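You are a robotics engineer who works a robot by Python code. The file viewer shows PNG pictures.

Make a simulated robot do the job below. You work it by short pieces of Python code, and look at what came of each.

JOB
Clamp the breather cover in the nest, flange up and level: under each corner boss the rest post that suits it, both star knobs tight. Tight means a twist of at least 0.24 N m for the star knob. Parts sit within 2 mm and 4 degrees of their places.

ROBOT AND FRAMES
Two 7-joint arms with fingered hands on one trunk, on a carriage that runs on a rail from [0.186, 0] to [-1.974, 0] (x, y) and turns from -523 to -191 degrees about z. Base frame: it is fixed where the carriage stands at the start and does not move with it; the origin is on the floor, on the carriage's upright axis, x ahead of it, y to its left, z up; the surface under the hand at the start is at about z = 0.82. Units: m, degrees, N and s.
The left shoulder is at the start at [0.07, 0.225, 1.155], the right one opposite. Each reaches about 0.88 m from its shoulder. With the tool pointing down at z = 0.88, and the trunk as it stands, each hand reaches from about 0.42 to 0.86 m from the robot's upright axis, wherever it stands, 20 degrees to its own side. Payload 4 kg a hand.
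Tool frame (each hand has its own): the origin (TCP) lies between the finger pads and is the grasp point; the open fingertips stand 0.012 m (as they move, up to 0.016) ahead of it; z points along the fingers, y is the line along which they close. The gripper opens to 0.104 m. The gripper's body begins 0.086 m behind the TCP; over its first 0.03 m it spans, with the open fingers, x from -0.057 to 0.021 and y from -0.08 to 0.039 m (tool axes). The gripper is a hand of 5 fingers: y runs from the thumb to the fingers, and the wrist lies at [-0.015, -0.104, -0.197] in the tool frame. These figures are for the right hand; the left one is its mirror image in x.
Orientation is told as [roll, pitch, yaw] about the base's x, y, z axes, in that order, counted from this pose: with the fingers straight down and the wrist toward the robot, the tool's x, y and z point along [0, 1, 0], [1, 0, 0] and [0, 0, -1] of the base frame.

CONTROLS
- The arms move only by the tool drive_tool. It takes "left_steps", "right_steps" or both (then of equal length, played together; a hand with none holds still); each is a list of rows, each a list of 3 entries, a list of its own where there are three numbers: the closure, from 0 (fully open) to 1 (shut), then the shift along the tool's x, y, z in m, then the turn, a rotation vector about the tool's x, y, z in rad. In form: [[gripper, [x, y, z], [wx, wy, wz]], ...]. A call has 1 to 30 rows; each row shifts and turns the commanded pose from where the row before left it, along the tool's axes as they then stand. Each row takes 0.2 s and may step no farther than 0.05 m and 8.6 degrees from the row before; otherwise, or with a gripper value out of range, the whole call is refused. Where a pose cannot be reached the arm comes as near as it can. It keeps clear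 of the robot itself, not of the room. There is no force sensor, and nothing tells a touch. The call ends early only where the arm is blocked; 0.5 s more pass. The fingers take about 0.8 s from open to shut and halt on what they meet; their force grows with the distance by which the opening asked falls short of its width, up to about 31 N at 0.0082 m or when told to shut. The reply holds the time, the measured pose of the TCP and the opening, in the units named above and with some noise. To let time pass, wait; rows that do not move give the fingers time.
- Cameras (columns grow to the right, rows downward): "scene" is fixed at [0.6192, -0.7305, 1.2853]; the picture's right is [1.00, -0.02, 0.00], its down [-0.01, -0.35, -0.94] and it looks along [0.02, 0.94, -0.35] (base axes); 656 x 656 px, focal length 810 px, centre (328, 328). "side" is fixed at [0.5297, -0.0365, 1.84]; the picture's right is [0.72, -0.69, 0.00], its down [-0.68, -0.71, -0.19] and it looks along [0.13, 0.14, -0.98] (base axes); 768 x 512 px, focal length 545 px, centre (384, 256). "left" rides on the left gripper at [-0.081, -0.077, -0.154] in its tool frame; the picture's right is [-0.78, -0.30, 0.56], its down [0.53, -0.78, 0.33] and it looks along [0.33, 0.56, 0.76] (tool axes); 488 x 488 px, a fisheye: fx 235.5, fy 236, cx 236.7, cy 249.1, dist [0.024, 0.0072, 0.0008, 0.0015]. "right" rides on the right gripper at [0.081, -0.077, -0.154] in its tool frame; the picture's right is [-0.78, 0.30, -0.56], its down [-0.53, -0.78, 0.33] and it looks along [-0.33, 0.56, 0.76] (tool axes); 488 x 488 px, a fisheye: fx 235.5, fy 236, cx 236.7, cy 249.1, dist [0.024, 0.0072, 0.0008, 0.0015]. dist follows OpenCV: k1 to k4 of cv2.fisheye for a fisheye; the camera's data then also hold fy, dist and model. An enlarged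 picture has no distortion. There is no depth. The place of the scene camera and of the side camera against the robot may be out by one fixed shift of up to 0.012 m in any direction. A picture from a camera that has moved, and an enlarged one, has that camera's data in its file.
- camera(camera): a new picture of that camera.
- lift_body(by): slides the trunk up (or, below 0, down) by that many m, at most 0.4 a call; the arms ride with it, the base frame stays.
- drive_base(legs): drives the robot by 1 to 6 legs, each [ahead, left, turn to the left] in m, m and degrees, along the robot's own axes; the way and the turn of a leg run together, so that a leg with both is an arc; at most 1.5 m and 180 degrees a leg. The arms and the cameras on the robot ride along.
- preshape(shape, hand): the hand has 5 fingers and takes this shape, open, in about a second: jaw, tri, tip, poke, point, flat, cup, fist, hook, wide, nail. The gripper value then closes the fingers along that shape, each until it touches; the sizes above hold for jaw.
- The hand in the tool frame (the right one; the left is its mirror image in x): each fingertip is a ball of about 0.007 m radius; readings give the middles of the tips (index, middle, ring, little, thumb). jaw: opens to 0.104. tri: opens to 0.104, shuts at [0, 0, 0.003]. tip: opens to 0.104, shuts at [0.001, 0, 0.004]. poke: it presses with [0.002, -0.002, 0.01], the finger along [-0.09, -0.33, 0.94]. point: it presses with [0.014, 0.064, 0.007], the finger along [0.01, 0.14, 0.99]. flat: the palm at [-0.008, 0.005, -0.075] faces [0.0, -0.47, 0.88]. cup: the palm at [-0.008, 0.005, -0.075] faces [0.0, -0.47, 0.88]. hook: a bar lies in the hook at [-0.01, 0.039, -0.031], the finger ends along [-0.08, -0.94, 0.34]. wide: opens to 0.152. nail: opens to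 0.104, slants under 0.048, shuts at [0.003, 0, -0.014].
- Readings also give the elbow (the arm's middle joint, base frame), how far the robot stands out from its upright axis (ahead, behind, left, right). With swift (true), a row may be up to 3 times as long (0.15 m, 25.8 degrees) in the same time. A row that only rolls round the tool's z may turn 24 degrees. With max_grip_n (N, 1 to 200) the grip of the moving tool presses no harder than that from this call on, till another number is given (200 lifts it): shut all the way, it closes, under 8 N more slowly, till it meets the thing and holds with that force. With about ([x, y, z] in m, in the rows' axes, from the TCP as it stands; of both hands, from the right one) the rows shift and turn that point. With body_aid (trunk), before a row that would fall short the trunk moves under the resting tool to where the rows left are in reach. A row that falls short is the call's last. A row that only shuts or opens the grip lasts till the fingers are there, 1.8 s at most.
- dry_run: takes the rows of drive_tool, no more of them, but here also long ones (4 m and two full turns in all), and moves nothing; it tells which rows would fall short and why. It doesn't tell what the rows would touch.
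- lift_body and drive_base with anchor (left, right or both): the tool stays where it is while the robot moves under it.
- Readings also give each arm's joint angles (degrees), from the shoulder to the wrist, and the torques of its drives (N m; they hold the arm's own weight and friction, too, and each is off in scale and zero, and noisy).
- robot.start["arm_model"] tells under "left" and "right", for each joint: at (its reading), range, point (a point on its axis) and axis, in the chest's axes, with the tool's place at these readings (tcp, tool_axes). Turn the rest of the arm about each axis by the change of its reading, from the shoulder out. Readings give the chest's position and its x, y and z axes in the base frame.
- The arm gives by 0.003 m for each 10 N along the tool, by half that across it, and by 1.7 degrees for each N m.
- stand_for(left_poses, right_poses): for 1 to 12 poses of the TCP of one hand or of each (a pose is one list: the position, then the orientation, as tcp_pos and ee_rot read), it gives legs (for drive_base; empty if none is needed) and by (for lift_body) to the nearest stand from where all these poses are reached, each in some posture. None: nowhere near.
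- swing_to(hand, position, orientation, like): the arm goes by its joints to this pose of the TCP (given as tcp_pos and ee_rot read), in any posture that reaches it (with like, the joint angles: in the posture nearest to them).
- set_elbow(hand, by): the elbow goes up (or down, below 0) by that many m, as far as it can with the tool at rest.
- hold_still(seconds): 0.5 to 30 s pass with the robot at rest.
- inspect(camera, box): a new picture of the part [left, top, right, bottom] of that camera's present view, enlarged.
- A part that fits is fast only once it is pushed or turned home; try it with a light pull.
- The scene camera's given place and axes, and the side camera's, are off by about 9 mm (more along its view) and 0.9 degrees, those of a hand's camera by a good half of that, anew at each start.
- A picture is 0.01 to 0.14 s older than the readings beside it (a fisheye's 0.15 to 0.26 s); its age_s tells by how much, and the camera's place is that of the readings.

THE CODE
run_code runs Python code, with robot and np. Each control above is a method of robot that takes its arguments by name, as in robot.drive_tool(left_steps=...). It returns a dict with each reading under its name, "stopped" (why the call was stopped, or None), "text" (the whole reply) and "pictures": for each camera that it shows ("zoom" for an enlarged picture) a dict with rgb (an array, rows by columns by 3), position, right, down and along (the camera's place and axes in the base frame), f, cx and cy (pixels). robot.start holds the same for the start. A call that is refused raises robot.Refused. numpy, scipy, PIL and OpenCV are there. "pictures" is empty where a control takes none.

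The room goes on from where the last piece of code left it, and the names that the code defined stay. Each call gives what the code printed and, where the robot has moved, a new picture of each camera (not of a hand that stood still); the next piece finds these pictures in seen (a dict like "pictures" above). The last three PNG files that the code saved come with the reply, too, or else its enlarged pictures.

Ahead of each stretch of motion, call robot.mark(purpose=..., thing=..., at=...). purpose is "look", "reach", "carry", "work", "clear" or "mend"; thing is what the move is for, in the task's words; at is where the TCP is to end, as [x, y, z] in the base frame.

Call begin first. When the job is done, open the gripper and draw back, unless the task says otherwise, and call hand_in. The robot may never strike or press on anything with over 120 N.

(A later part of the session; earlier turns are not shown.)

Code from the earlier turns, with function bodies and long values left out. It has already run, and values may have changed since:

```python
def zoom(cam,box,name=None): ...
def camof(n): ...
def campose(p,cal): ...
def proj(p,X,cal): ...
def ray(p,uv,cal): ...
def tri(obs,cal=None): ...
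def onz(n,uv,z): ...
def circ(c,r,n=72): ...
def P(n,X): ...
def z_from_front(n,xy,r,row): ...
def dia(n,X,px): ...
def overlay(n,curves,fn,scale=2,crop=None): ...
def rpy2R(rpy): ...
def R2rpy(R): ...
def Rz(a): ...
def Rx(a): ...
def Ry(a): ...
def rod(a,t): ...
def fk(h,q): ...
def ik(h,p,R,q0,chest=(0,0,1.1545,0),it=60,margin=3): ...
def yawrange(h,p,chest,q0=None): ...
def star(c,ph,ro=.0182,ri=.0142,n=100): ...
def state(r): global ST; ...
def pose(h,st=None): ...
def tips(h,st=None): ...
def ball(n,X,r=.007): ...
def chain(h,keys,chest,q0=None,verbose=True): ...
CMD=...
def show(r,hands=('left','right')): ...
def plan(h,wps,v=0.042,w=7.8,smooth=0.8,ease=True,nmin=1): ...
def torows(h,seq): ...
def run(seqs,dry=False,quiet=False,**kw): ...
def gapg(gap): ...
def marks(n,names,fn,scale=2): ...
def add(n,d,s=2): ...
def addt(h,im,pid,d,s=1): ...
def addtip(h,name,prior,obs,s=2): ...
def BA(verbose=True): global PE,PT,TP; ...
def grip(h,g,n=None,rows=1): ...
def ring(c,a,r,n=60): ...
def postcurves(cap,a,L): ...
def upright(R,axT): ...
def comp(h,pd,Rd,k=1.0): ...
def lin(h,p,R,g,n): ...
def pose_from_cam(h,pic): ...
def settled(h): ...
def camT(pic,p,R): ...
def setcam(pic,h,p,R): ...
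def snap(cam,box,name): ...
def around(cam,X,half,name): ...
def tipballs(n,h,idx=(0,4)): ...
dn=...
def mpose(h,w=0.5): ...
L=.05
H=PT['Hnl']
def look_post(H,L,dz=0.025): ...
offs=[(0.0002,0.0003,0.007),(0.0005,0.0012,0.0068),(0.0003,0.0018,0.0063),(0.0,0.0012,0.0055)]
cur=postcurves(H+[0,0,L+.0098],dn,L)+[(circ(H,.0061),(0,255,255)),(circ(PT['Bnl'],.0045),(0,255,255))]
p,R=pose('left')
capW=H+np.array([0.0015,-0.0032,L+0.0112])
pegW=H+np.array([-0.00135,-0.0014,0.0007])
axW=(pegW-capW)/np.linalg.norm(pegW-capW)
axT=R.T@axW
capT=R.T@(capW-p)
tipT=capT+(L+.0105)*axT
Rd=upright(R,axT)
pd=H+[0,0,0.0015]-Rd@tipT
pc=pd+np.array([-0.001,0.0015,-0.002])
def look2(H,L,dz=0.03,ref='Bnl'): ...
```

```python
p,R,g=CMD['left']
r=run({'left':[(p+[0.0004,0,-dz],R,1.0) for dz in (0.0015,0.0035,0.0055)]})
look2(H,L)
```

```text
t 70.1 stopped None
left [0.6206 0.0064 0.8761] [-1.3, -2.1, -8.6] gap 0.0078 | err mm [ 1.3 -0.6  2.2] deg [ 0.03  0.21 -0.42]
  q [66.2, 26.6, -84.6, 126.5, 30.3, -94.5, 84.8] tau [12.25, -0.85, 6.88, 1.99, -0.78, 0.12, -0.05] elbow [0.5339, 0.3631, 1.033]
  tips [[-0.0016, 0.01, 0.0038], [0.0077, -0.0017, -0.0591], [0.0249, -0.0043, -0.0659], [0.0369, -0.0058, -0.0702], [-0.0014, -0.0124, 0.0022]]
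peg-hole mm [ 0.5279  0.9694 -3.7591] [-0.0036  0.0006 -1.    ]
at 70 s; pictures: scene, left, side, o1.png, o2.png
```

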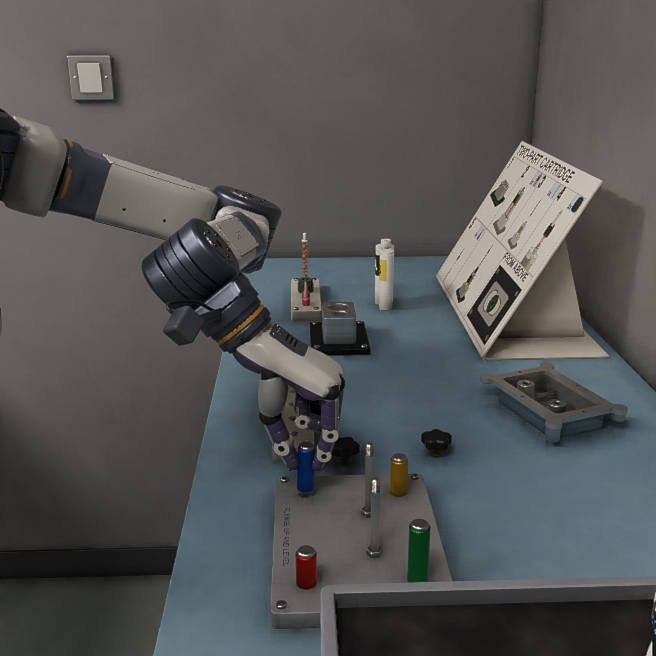

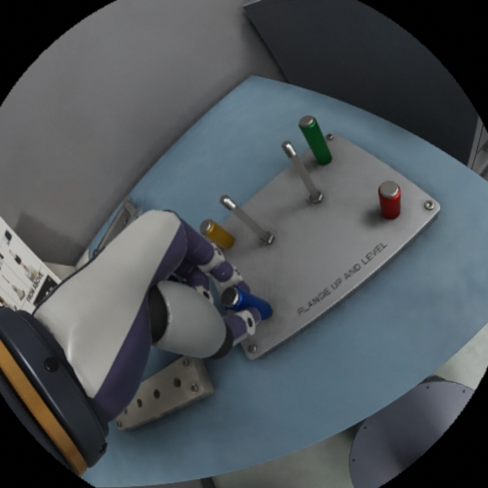

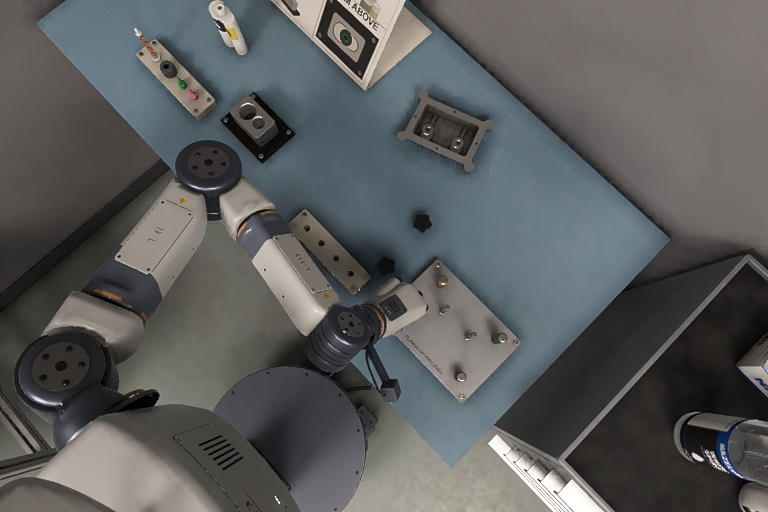

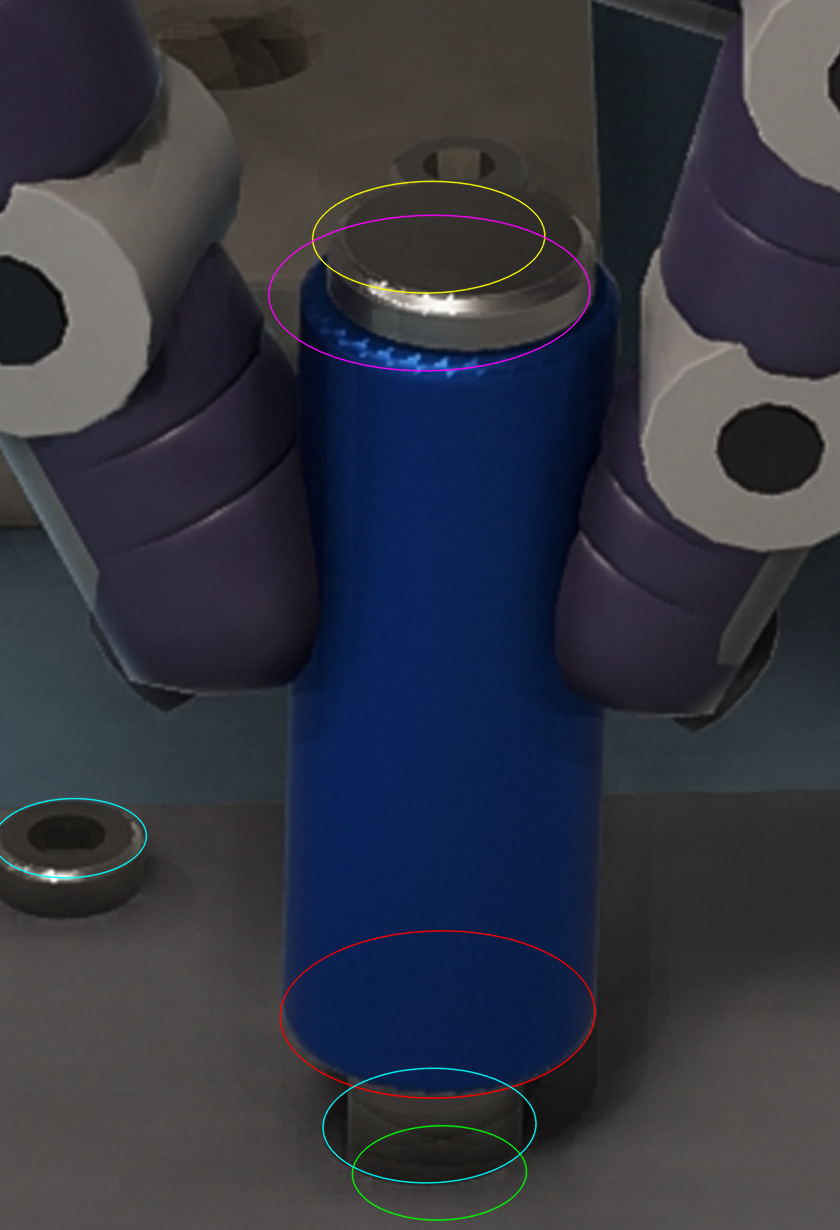

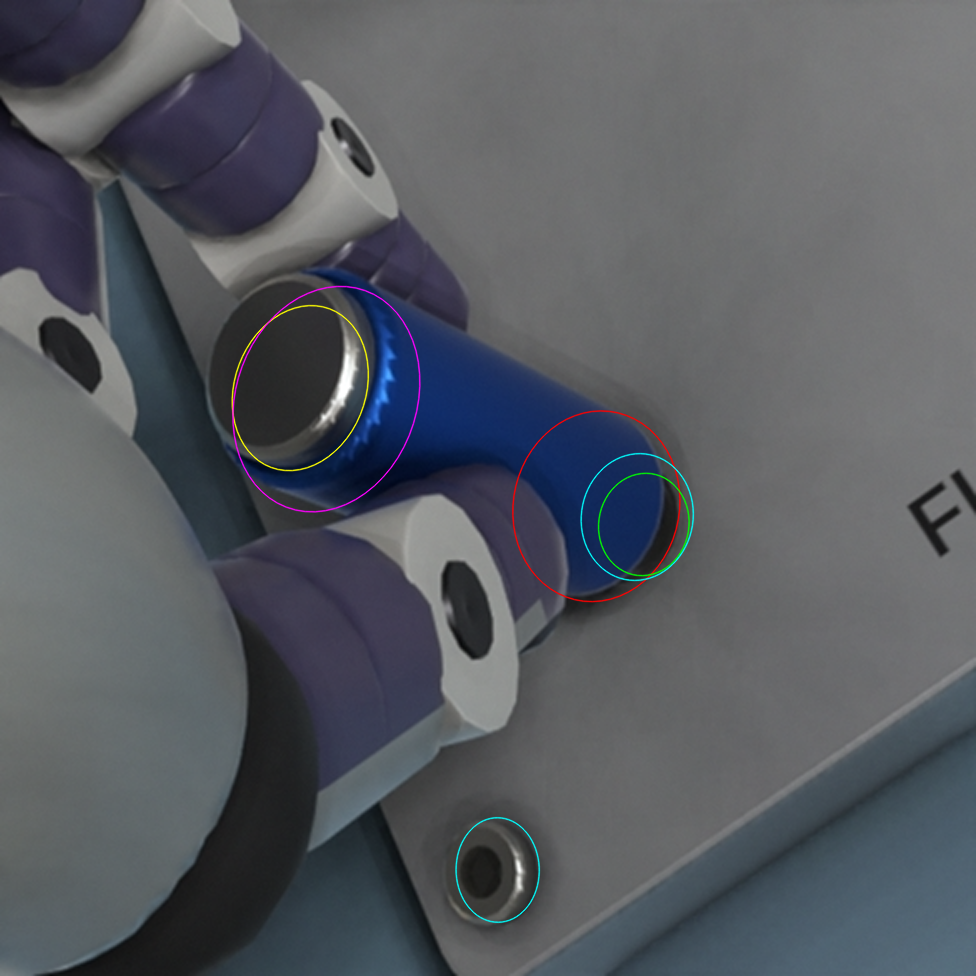

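```python
p,R,g=CMD['left']
r=run({'left':[(p+[-0.0008,0,-dz],R,1.0) for dz in (0.003,0.006,0.008)]})
around('scene',H+[0,0,0.03],55,'sc_t')
overlay('sc_t',postcurves(H+[0,0,L],dn,L),'o1.png',scale=2,crop=[190,100,470,520])
```

```text
t 71.3 stopped None
left [0.6193 0.0064 0.8695] [-1.4, -2.4, -8.5] gap 0.0078 | err mm [ 0.8 -0.6  3.6] deg [-0.11 -0.07 -0.32]
  q [65.3, 26.8, -85.4, 126.4, 28.8, -93.9, 85.1] tau [11.5, -0.22, 5.52, 2.31, -0.29, -0.03, -0.07] elbow [0.5357, 0.3637, 1.027]
  tips [[-0.0016, 0.01, 0.0038], [0.0077, -0.0017, -0.0591], [0.0249, -0.0043, -0.0659], [0.0369, -0.0058, -0.0702], [-0.0014, -0.0124, 0.0022]]
at 71 s; pictures: scene, left, side, o1.png
```

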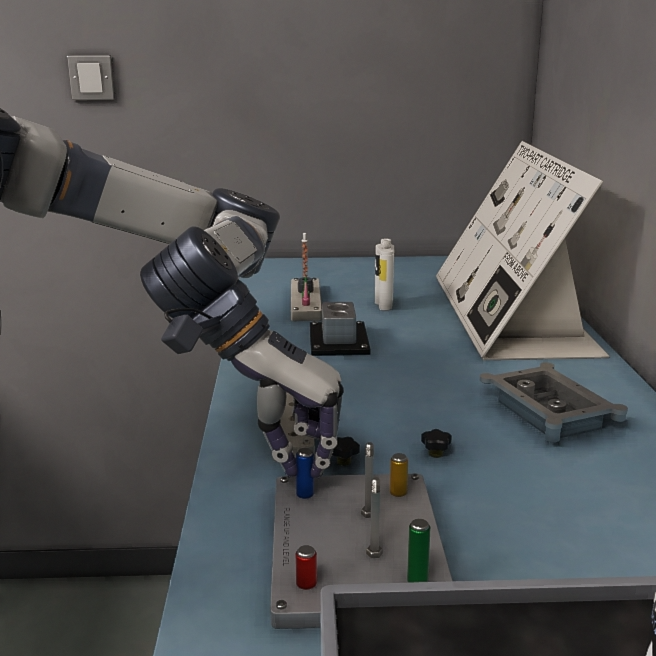

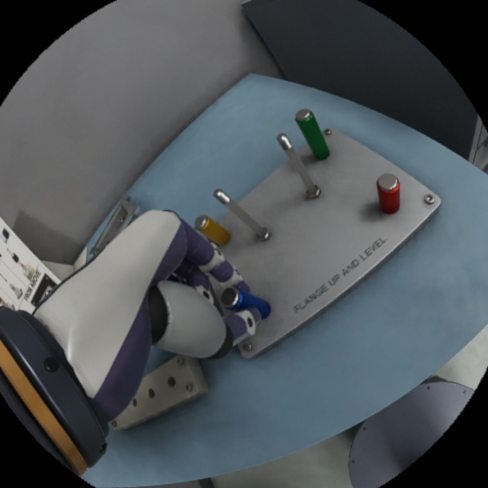

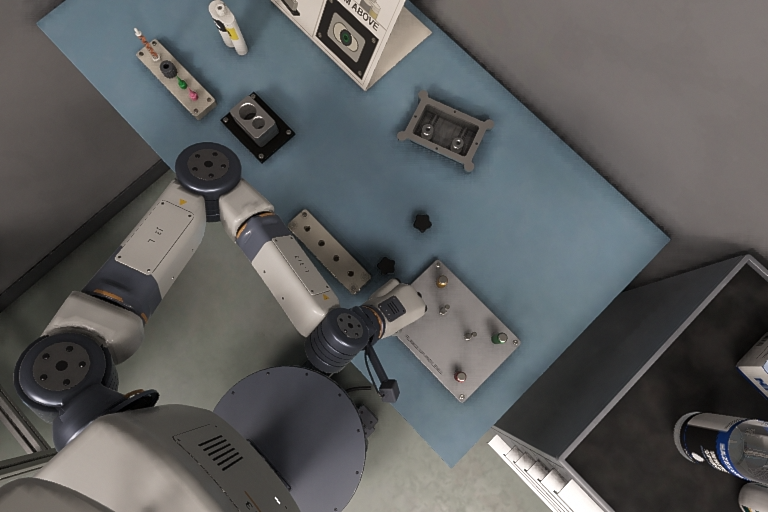

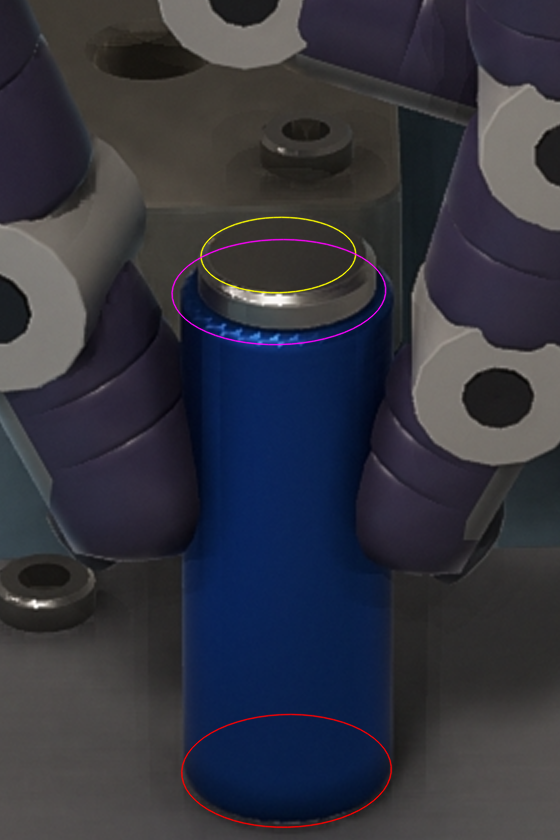

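```python
p,R,g=CMD['left']; go=gapg(0.04)
robot.mark(purpose='clear',thing='blue rest post',at=[float(x) for x in p+[0,0,0.05]])
r=run({'left':[(p+[-0.0005,0.0003,0.002],R,0.8),(p+[-0.0005,0.0005,0.003],R,go),(p+[-0.0005,0.0005,0.004],R,go)]},quiet=True)
CC=np.mean([PT[k] for k in ['ch_l','ch_r','ch_f','ch_n']],axis=0)
ul=(PT['ch_l']-PT['ch_r']); us=(PT['ch_f']-PT['ch_n']); ut=PT['cT1']-PT['cT2']
yawC=np.degrees(np.arctan2(-ul[0],ul[1])); print(CC,yawC,np.degrees(np.arctan2(us[1],us[0])),np.degrees(np.arctan2(-ut[0],ut[1])))
yawC=20.05
CM={k:Rz(yawC).T@(PT[k]-CC) for k in ['cT1','cT2','ch_l','ch_r','ch_f','ch_n']}
for k,uv in dict(nl=(184,283),fl=(281.5,93),nr=(496.5,426),fr=(591,229)).items(): CM[k]=Rz(yawC).T@(onz('side_cover',uv,CC[2])-CC)
for k in CM: print(k,CM[k]*1000)
NC=np.mean([PT[k] for k in ['Hnl','Hfl','Hnr','Hfr']],axis=0); print({k:(PT[k]-NC)*1000 for k in ['Sl','Sr','Hnl','Hfl','Hnr','Hfr']})
Rc=rpy2R([0,0,yawC]); gc=CC+[0,0,-0.004]-Rc@np.array([0.004,0.002,0.003])
robot.mark(purpose='reach',thing='breather cover',at=[float(x) for x in gc])
seq=plan('left',[(p+[0,0.002,0.06],R,go),(np.array([0.76,0.11,0.95]),rpy2R([0,0,5]),0.3),(gc+[0,0,0.075],Rc,0.0),(gc+[0,0,0.05],Rc,0.0)],v=0.044)
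r=run({'left':seq})
r=robot.preshape(shape='wide',hand='left'); CMD['left'][2]=0.0; show(r,['left'])
```

```text
[0.9339 0.2098 0.8502] 20.13780864823763 20.253248456618564 20.248730616183813
cT1 [-14.1456  32.2551  -0.19  ]
cT2 [-13.9225 -32.0666  -0.1196]
ch_l [-0.1065 65.1484 -0.0113]
ch_r [  0.0933 -65.1708   0.0161]
ch_f [42.6545  0.1625  0.0051]
ch_n [-42.6413  -0.1401  -0.0099]
nl [-48.281   71.0981  -0.    ]
fl [47.151  71.1948  0.    ]
nr [-48.6844 -71.4044   0.    ]
fr [ 47.8912 -71.2177   0.    ]
{'Sl': array([14.2074, 32.2974, 77.9074]), 'Sr': array([ 13.9737, -31.7243,  77.859 ]), 'Hnl': array([-47.9491,  71.2546,  -0.0314]), 'Hfl': array([48.21  , 71.0784, -0.0188]), 'Hnr': array([-48.1117, -71.0891,  -0.0121]), 'Hfr': array([ 47.8509, -71.2439,   0.0622])}
t 75.8 stopped None
left [0.9343 0.2034 0.8997] [-0.1, 0.0, 19.9] gap 0.0965 | err mm [ 0.9 -2.   0.5] deg [-0.09 -0.03 -0.15]
  q [76.1, 24.7, -73.5, 62.0, 42.8, -72.5, 59.0] tau [17.79, 0.12, 5.91, 2.24, -0.59, 0.44, 0.03] elbow [0.5582, 0.3507, 1.0822]
  tips [[0.0004, 0.0576, 0.0009], [0.0092, -0.004, -0.0476], [0.0247, -0.0067, -0.0547], [0.036, -0.0087, -0.0623], [0.0, -0.0596, 0.0025]]
t 76.7 stopped None
left [0.9342 0.2034 0.8994] [-0.1, 0.0, 19.9] gap 0.1506 | err mm [ 0.8 -2.   0.2] deg [-0.09 -0.03 -0.15]
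  q [76.1, 24.7, -73.5, 62.0, 42.8, -72.5, 59.0] tau [18.46, 0.88, 6.45, 2.09, -0.62, 0.59, -0.01] elbow [0.5534, 0.3507, 1.0837]
  tips [[-0.0067, 0.0813, -0.0136], [0.0112, 0.0764, -0.0096], [0.0289, 0.075, -0.012], [0.0462, 0.0684, -0.0279], [0.0007, -0.0834, -0.0135]]
at 77 s; pictures: scene, left, side
```

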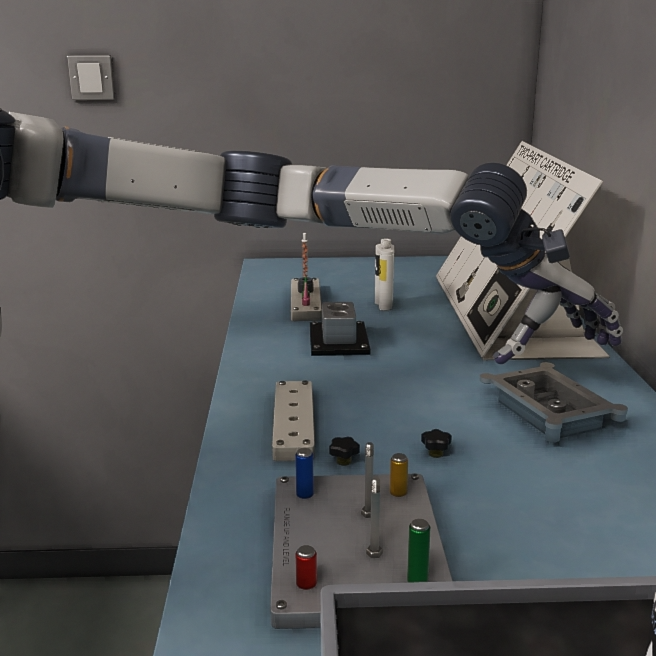

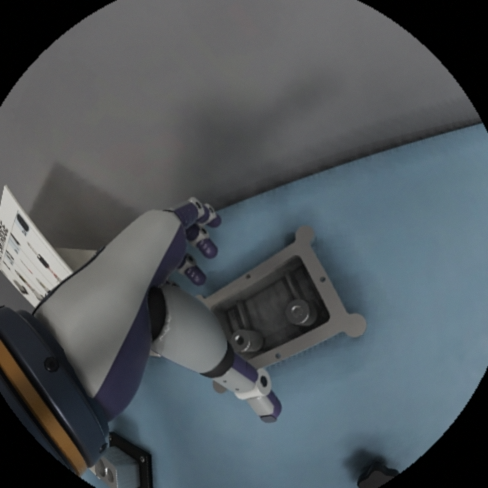

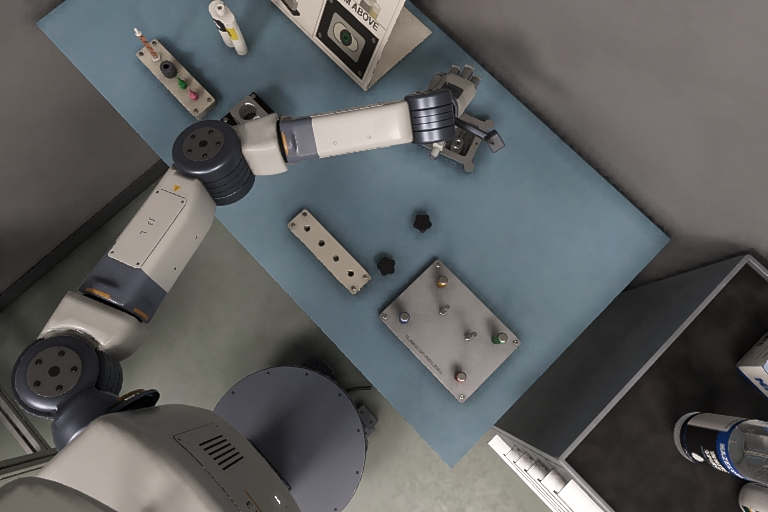

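```python
def gw(gap): return 1-gap/0.152
yawN=-180.1
Rn=rpy2R([0,0,yawN]); off=np.array([0.004,0.002,0.003])
hov=np.array([NC[0],NC[1],0.9123+0.032+0.005-0.004])-Rn@off
way=[(gc,Rc,0.3),(gc+[-0.005,-0.005,0.06],Rc,1.0),(np.array([0.85,0.13,0.96]),rpy2R([0,0,-40]),1.0),(np.array([0.76,0.03,0.975]),rpy2R([0,0,-110]),1.0),(hov+[0.0,0.0,0.025],Rn,1.0),(hov,Rn,1.0),(hov-[0,0,0.05],Rn,1.0)]
rr=robot.dry_run(left_steps=torows('left',way)); print(rr['text'])
chain('left',[(str(i),p,[0,0,y]) for i,((p,R,g),y) in enumerate(zip(way,[20,20,-40,-110,-180,-180,-180]))],np.array([0.1772,0,1.1545,0]),ST['left_joint angles'])
around('left',CC,85,'l_t'); marks('l_t',['cT1','cT2','ch_l','ch_r','ch_f','ch_n'],'o1.png')
```

```text
every row is in reach
left fingertips at the last pose, as now bent (base frame): [[0.588, -0.056, 0.914], [0.593, -0.073, 0.91], [0.595, -0.091, 0.912], [0.601, -0.108, 0.928], [0.754, -0.064, 0.914]]
   0 err 0.000/0.000 [ 72.  24. -74.  59.  40. -68.  60.] [0.55 0.34 1.06]
   1 err 0.000/0.000 [ 77.  25. -73.  64.  43. -74.  59.] [0.56 0.35 1.09]
   2 err 0.000/0.000 [ 77.  35. -68.  80.  76. -65.   2.] [0.53 0.4  1.1 ]
   3 err 0.000/0.000 [ 80.  20. -67.  67. 107. -88. -63.] [0.57 0.32 1.1 ]
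   4 err 0.000/0.000 [  91.   -4.  -88.   53.  122. -111. -116.] [0.58 0.18 1.16]
   5 err 0.000/0.000 [  89.   -4.  -90.   53.  121. -109. -117.] [0.58 0.18 1.15]
   6 err 0.000/0.000 [  84.   -4.  -91.   52.  117. -106. -120.] [0.58 0.18 1.12]
at 77 s; pictures: scene, side, o1.png
```

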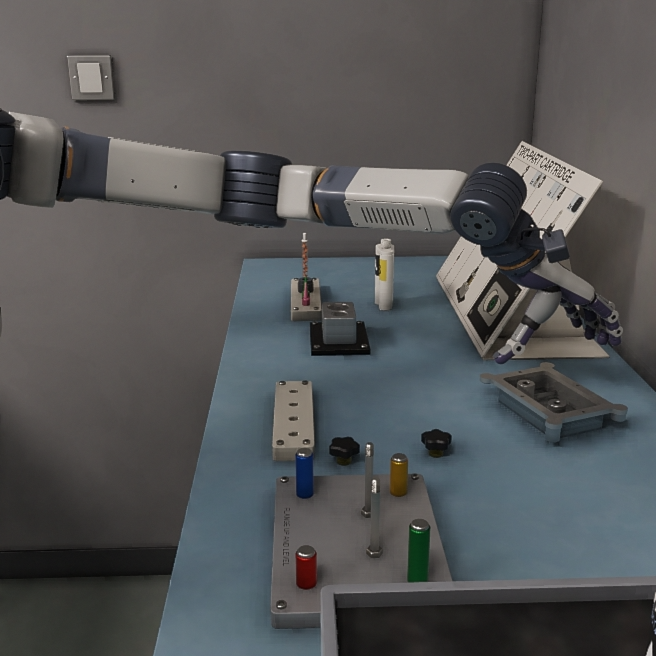

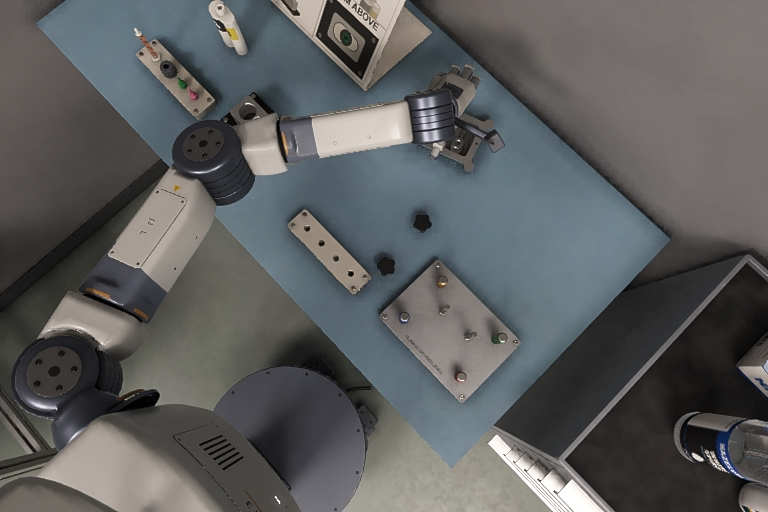

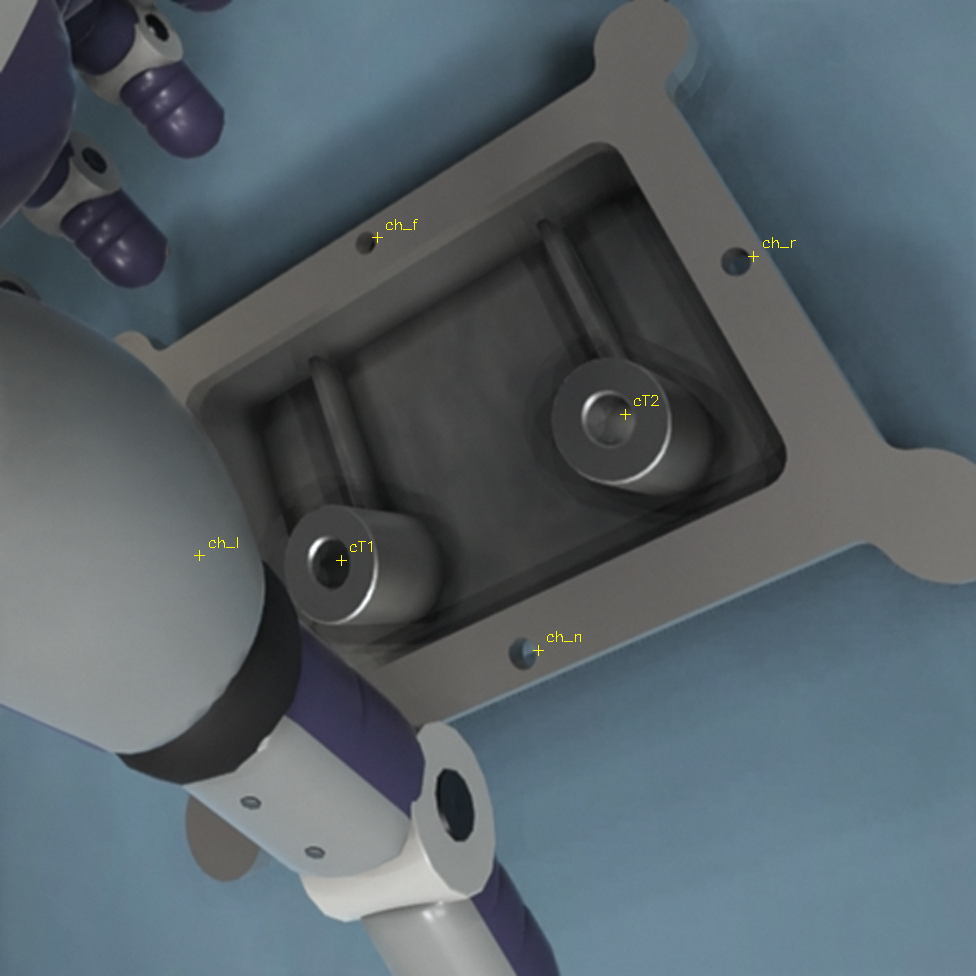

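```python
gc2=gc+Rc@np.array([0.003,0,0])
r=run({'left':plan('left',[(gc2+[0,0,0.02],Rc,gw(0.118)),(gc2,Rc,gw(0.112))],v=0.018,smooth=0.6)})
around('scene',CC+[0,0,0.01],70,'sc_t');around('left',CC,85,'l_t')
def flange(Cc,Rm):
    pts=np.array([[-.04765,-.06,0],[-.04765,.06,0]]); out=[]
    for sx in (1,-1):
        for z in (0,-.006): out.append((Cc+(pts*[sx,1,1]+[0,0,z])@Rm.T,(0,255,255)))
    return out
for i,n in enumerate(['sc_t','l_t']): overlay(n,tipballs(n,'left',range(5))+flange(CC,Rz(yawC)),'o%d.png'%(i+1),scale=2)
print((tips('left')-CC)@Rz(yawC)*1000)
```

```text
t 78.5 stopped None
left [0.9335 0.2065 0.8494] [0.0, 0.0, 19.9] gap 0.1166 | err mm [ 1.2 -1.7  0.2] deg [ 0.    0.   -0.15]
  q [71.8, 23.9, -73.9, 59.4, 40.0, -67.7, 60.0] tau [17.85, 0.48, 6.17, 2.49, -0.46, 0.46, 0.01] elbow [0.5523, 0.3454, 1.061]
  tips [[-0.0066, 0.0618, 0.0001], [0.0108, 0.0637, 0.0012], [0.0266, 0.0646, -0.0024], [0.0426, 0.0613, -0.0209], [-0.0001, -0.0627, -0.0012]]
[[ 60.301   -9.7326  -0.9412]
 [ 62.2466   7.6623  -2.0412]
 [ 63.1879  23.4599   1.5588]
 [ 59.9298  39.4685  20.0588]
 [-64.1815  -2.9067   0.3588]]
at 78 s; pictures: scene, left, side, o1.png, o2.png
```

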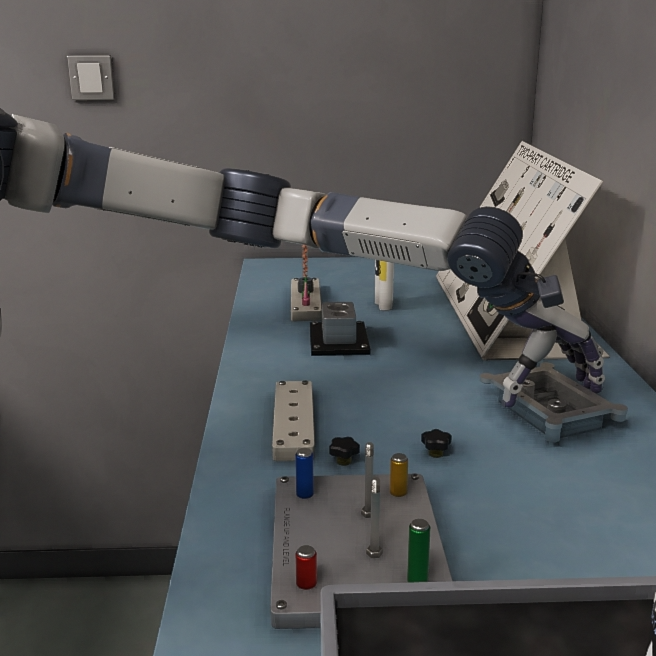

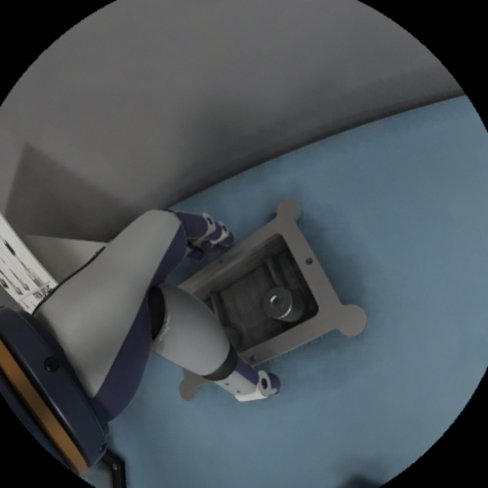

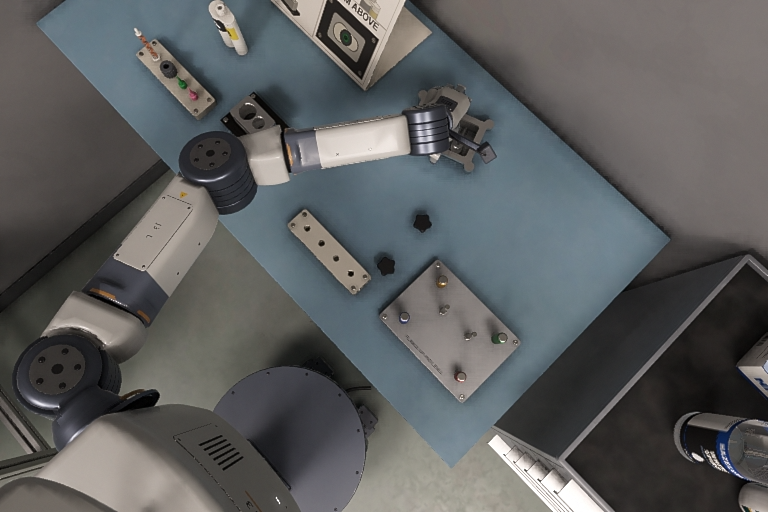

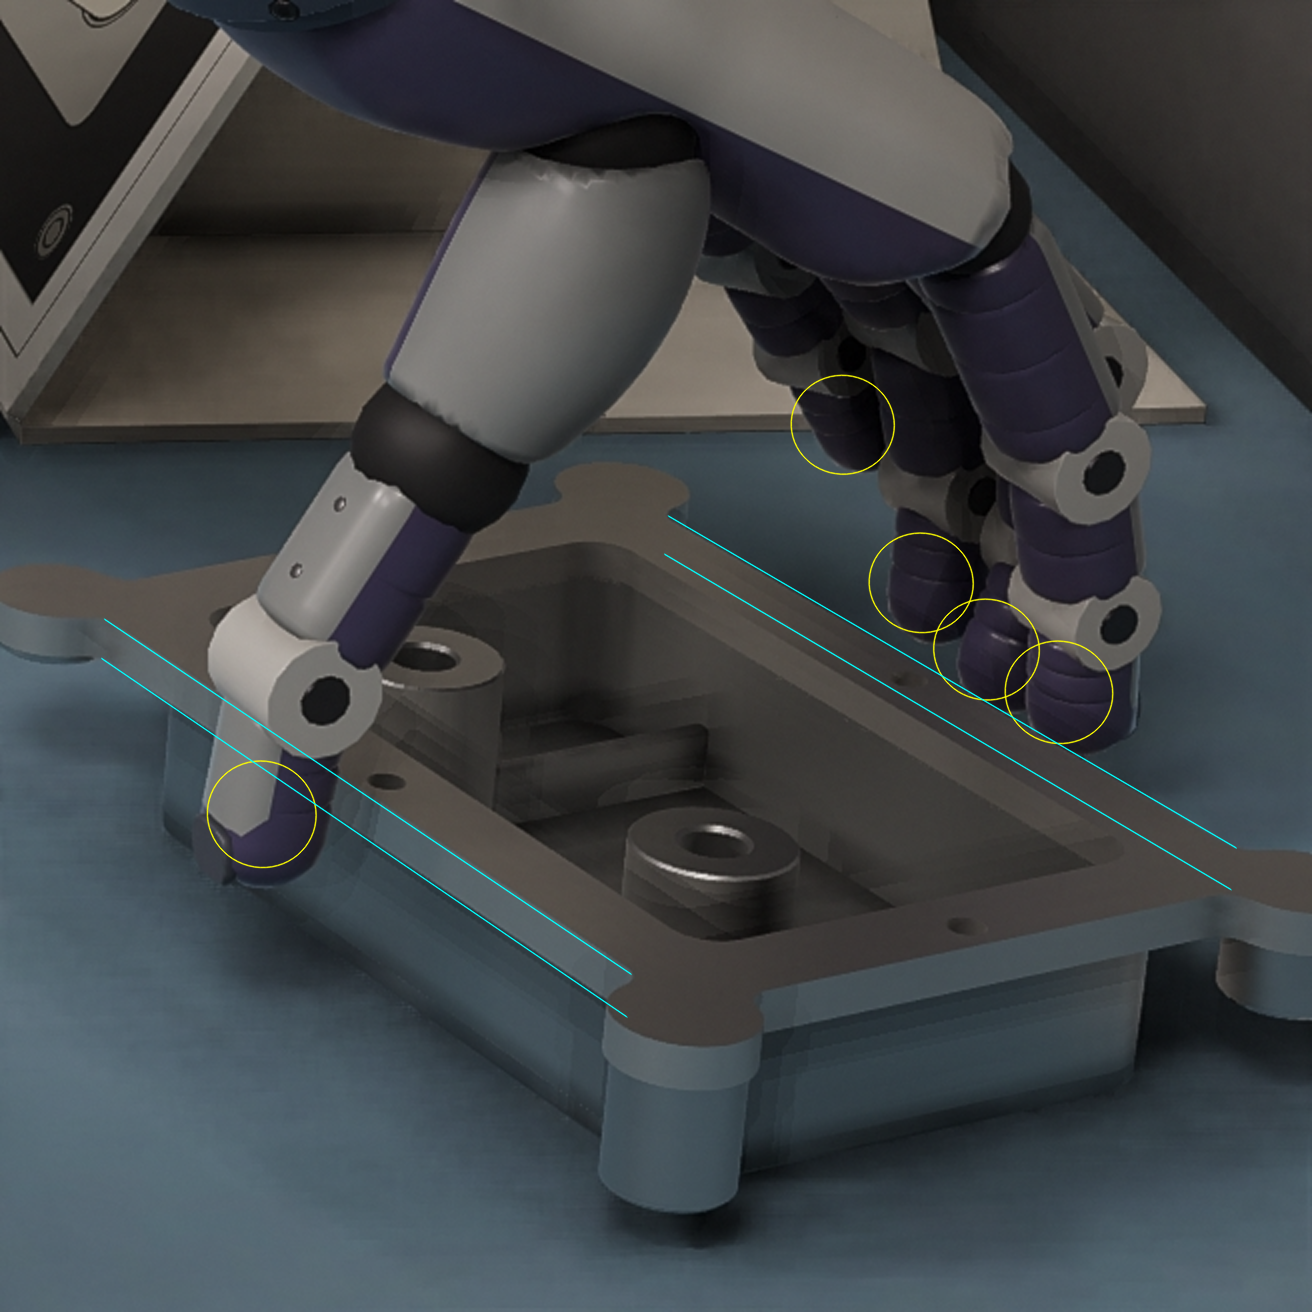

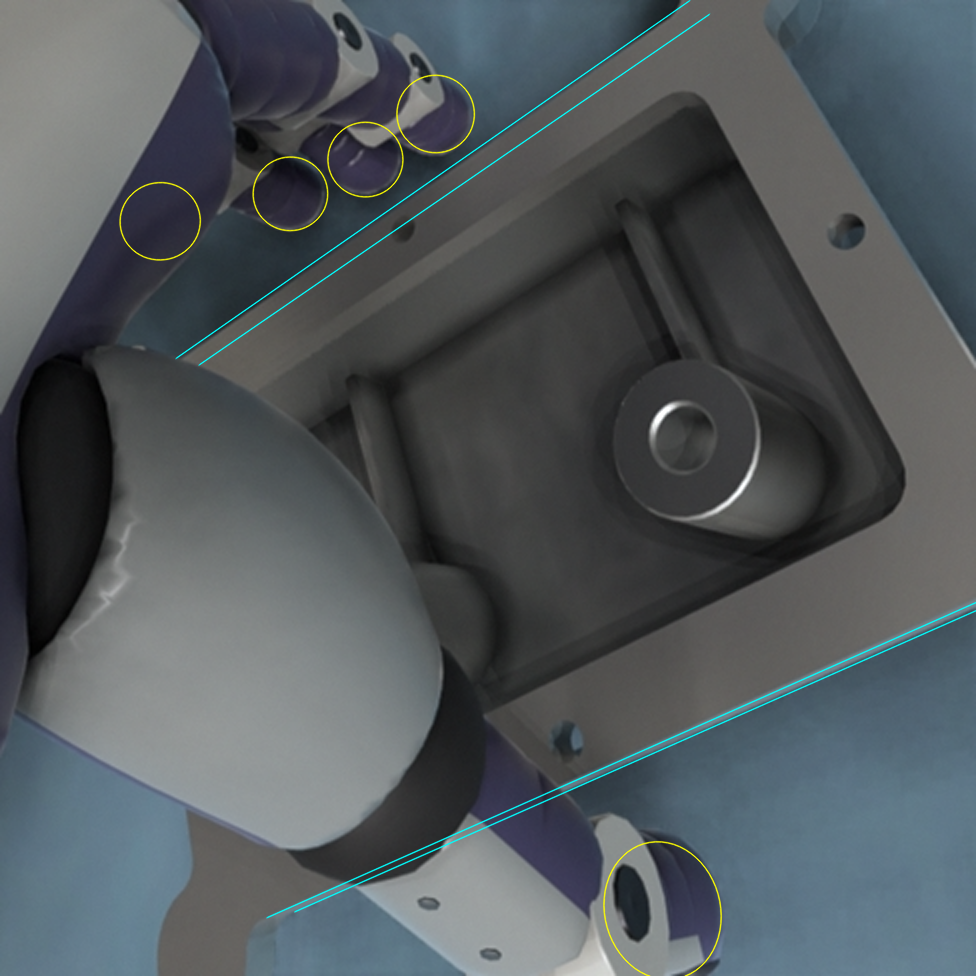

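```python
p,R,g=CMD['left']
r=run({'left':[(p+[0,0,-0.003],R,g),(p+[0,0,-0.003],R,1.0),(p+[0,0,-0.003],R,1.0)]},max_grip_n=28)
around('scene',CC+[0,0,0.01],70,'sc_t');around('left',CC,85,'l_t')
for i,n in enumerate(['sc_t','l_t']): overlay(n,flange(CC,Rz(yawC)),'o%d.png'%(i+1),scale=[2,1][i])
print((tips('left')-CC)@Rz(yawC)*1000)
```

```text
t 80.2 stopped None
left [0.9332 0.2066 0.8478] [-0.1, 0.2, 19.9] gap 0.0891 | err mm [ 0.9 -1.6  1.6] deg [-0.16  0.15 -0.15]
  q [71.6, 23.8, -73.9, 59.2, 40.1, -67.6, 59.9] tau [18.64, 0.41, 6.26, 2.34, -0.72, 0.77, 0.0] elbow [0.5523, 0.3454, 1.061]
  tips [[-0.0057, 0.051, 0.0038], [0.0103, 0.0499, 0.0047], [0.0283, 0.0516, 0.0006], [0.0423, 0.0448, -0.0131], [-0.0007, -0.0517, 0.0029]]
[[ 49.2423  -8.6142  -6.4092]
 [ 48.181    7.3871  -7.3333]
 [ 49.9423  25.3897  -3.2707]
 [ 43.2268  39.4312  10.4285]
 [-53.4405  -3.3438  -5.1595]]
at 80 s; pictures: scene, left, side, o1.png, o2.png
```

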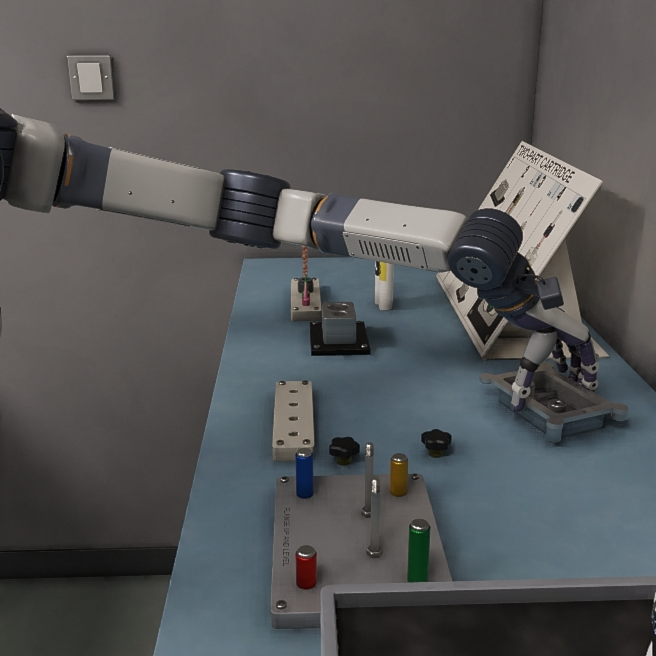

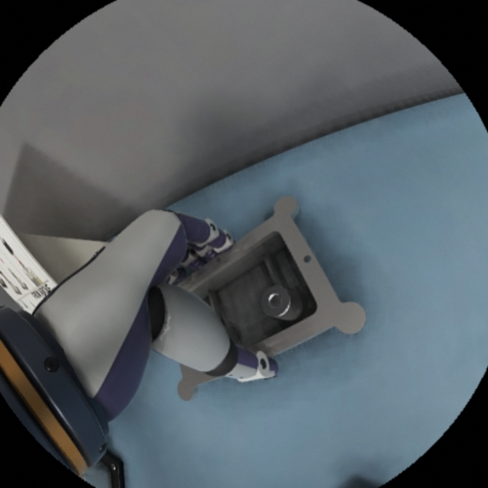

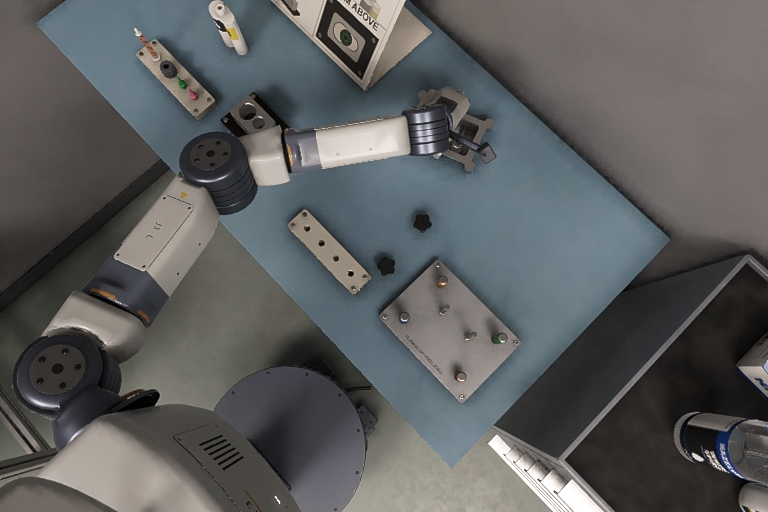

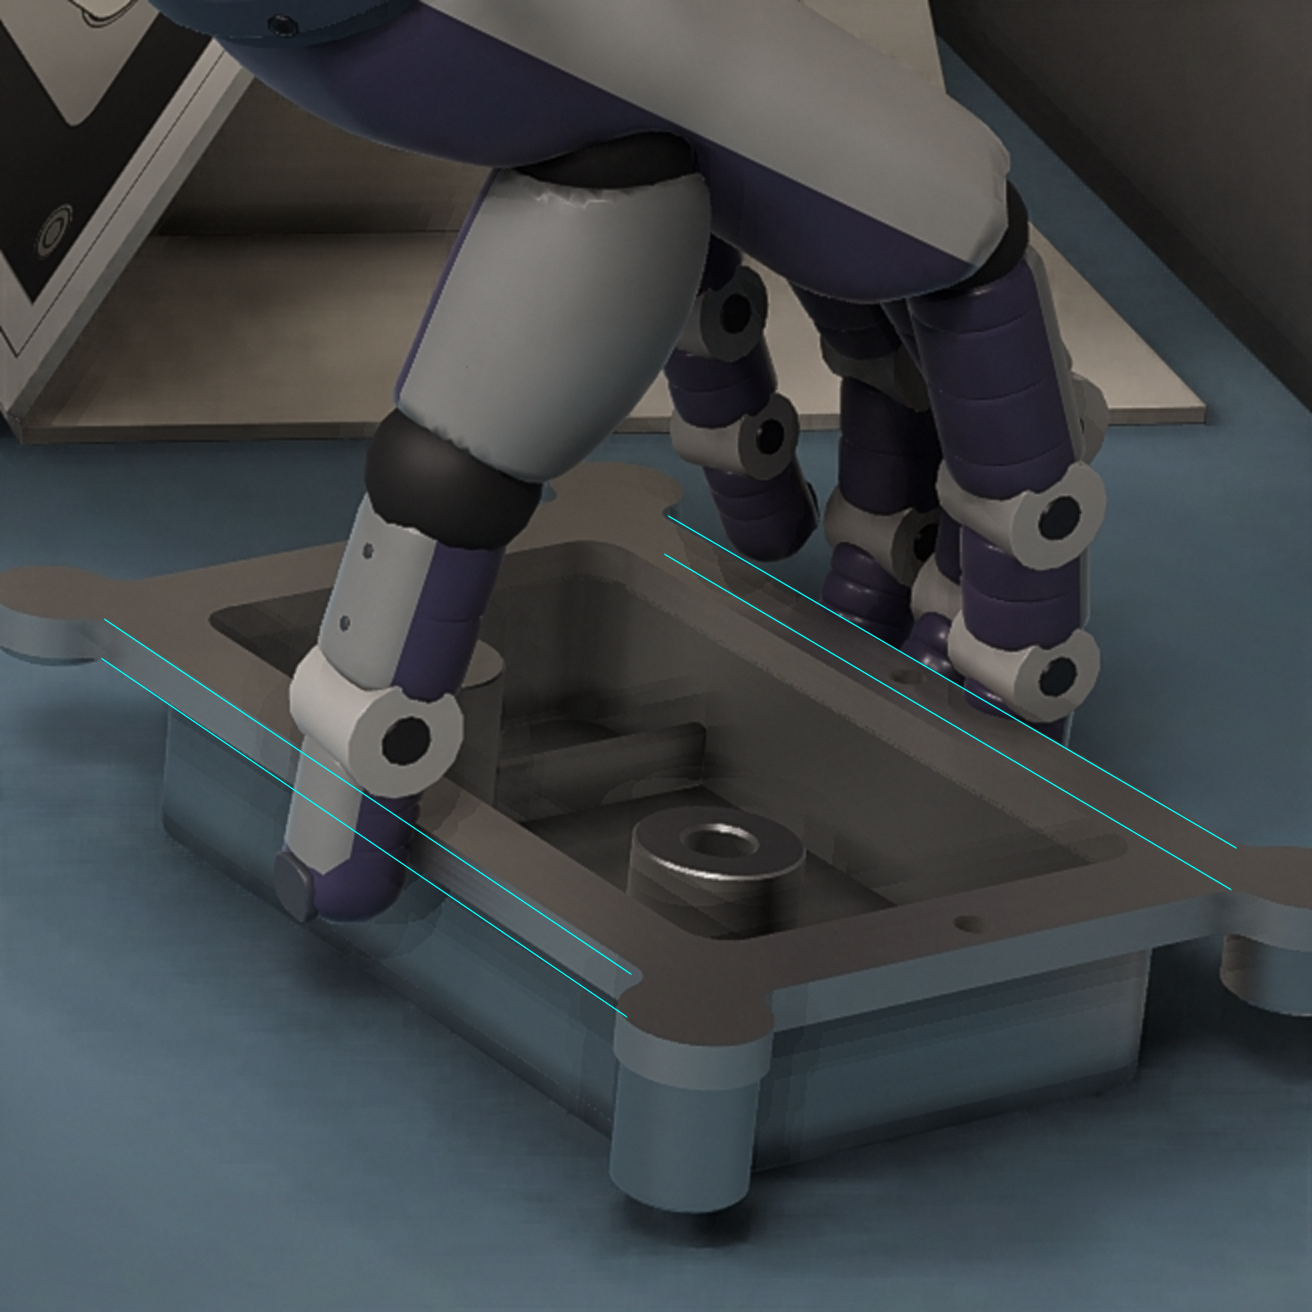

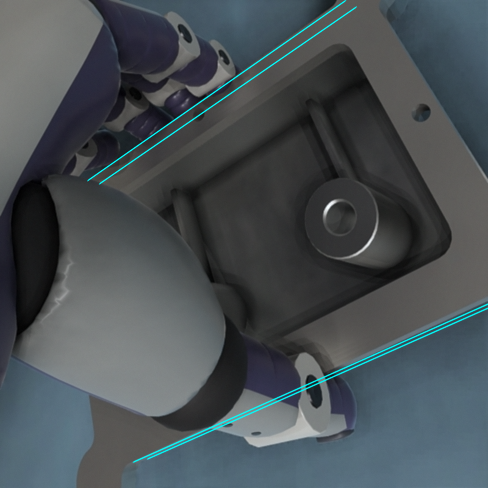

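```python
p,R=pose('left')
ccT=R.T@(CC+Rz(yawC)@np.array([0.0003,0.0003,0])-p); cRT=R.T@Rz(yawC+0.9)
robot.mark(purpose='carry',thing='breather cover',at=[float(NC[0]),float(NC[1]),0.897])
p,R,g=CMD['left']
r=run({'left':plan('left',[(p+[0,0,0.02],R,1.0),(p+[-0.008,-0.008,0.05],R,1.0)],v=0.018,smooth=0.6)})
BL=dict(nl=.008,fr=.016,fl=.032,nr=.024)
CM['nl']=np.array([-.048,.0712,0]);CM['fl']=np.array([.048,.0712,0]);CM['nr']=np.array([-.048,-.0712,0]);CM['fr']=np.array([.048,-.0712,0])
CM['cT1']=np.array([-.0141,.0321,0]);CM['cT2']=np.array([-.0141,-.0321,0]);CM['ch_l']=np.array([0,.06515,0]);CM['ch_r']=np.array([0,-.06515,0]);CM['ch_f']=np.array([.04265,0,0]);CM['ch_n']=np.array([-.04265,0,0])
def covercurves(c,Rm):
    T=lambda pts: c+pts@Rm.T
    out=[]
    for k in BL:
        out.append((T(circ(CM[k],.0099)),(255,255,0))); out.append((T(circ(CM[k]-[0,0,BL[k]],.009)),(255,0,0)))
    for k in ('cT1','cT2'): out.append((T(circ(CM[k],.0046)),(0,255,255))); out.append((T(circ(CM[k],.0112)),(0,255,255)))
    for k in ('ch_l','ch_r','ch_f','ch_n'): out.append((T(circ(CM[k],.0024)),(0,255,0)))
    return out
p,R=pose('left'); c=p+R@ccT
around('scene',c,75,'sc_t');around('left',c,110,'l_t')
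for i,n in enumerate(['sc_t','l_t']): overlay(n,covercurves(c,R@cRT),'o%d.png'%(i+1),scale=2)
```

```text
t 82.1 stopped None
left [0.9267 0.1987 0.8988] [-0.1, 0.0, 20.0] gap 0.0889 | err mm [ 2.4 -1.5  2.6] deg [-0.09 -0.03 -0.05]
  q [76.0, 25.5, -74.0, 64.6, 42.8, -73.4, 60.6] tau [20.42, 1.03, 7.72, 2.38, -0.78, 0.82, -0.01] elbow [0.5555, 0.3521, 1.0826]
  tips [[-0.0057, 0.051, 0.0038], [0.0103, 0.0499, 0.0047], [0.0266, 0.0506, -0.0002], [0.042, 0.0436, -0.0117], [-0.0007, -0.0517, 0.0029]]
at 82 s; pictures: scene, left, side, o1.png, o2.png
```

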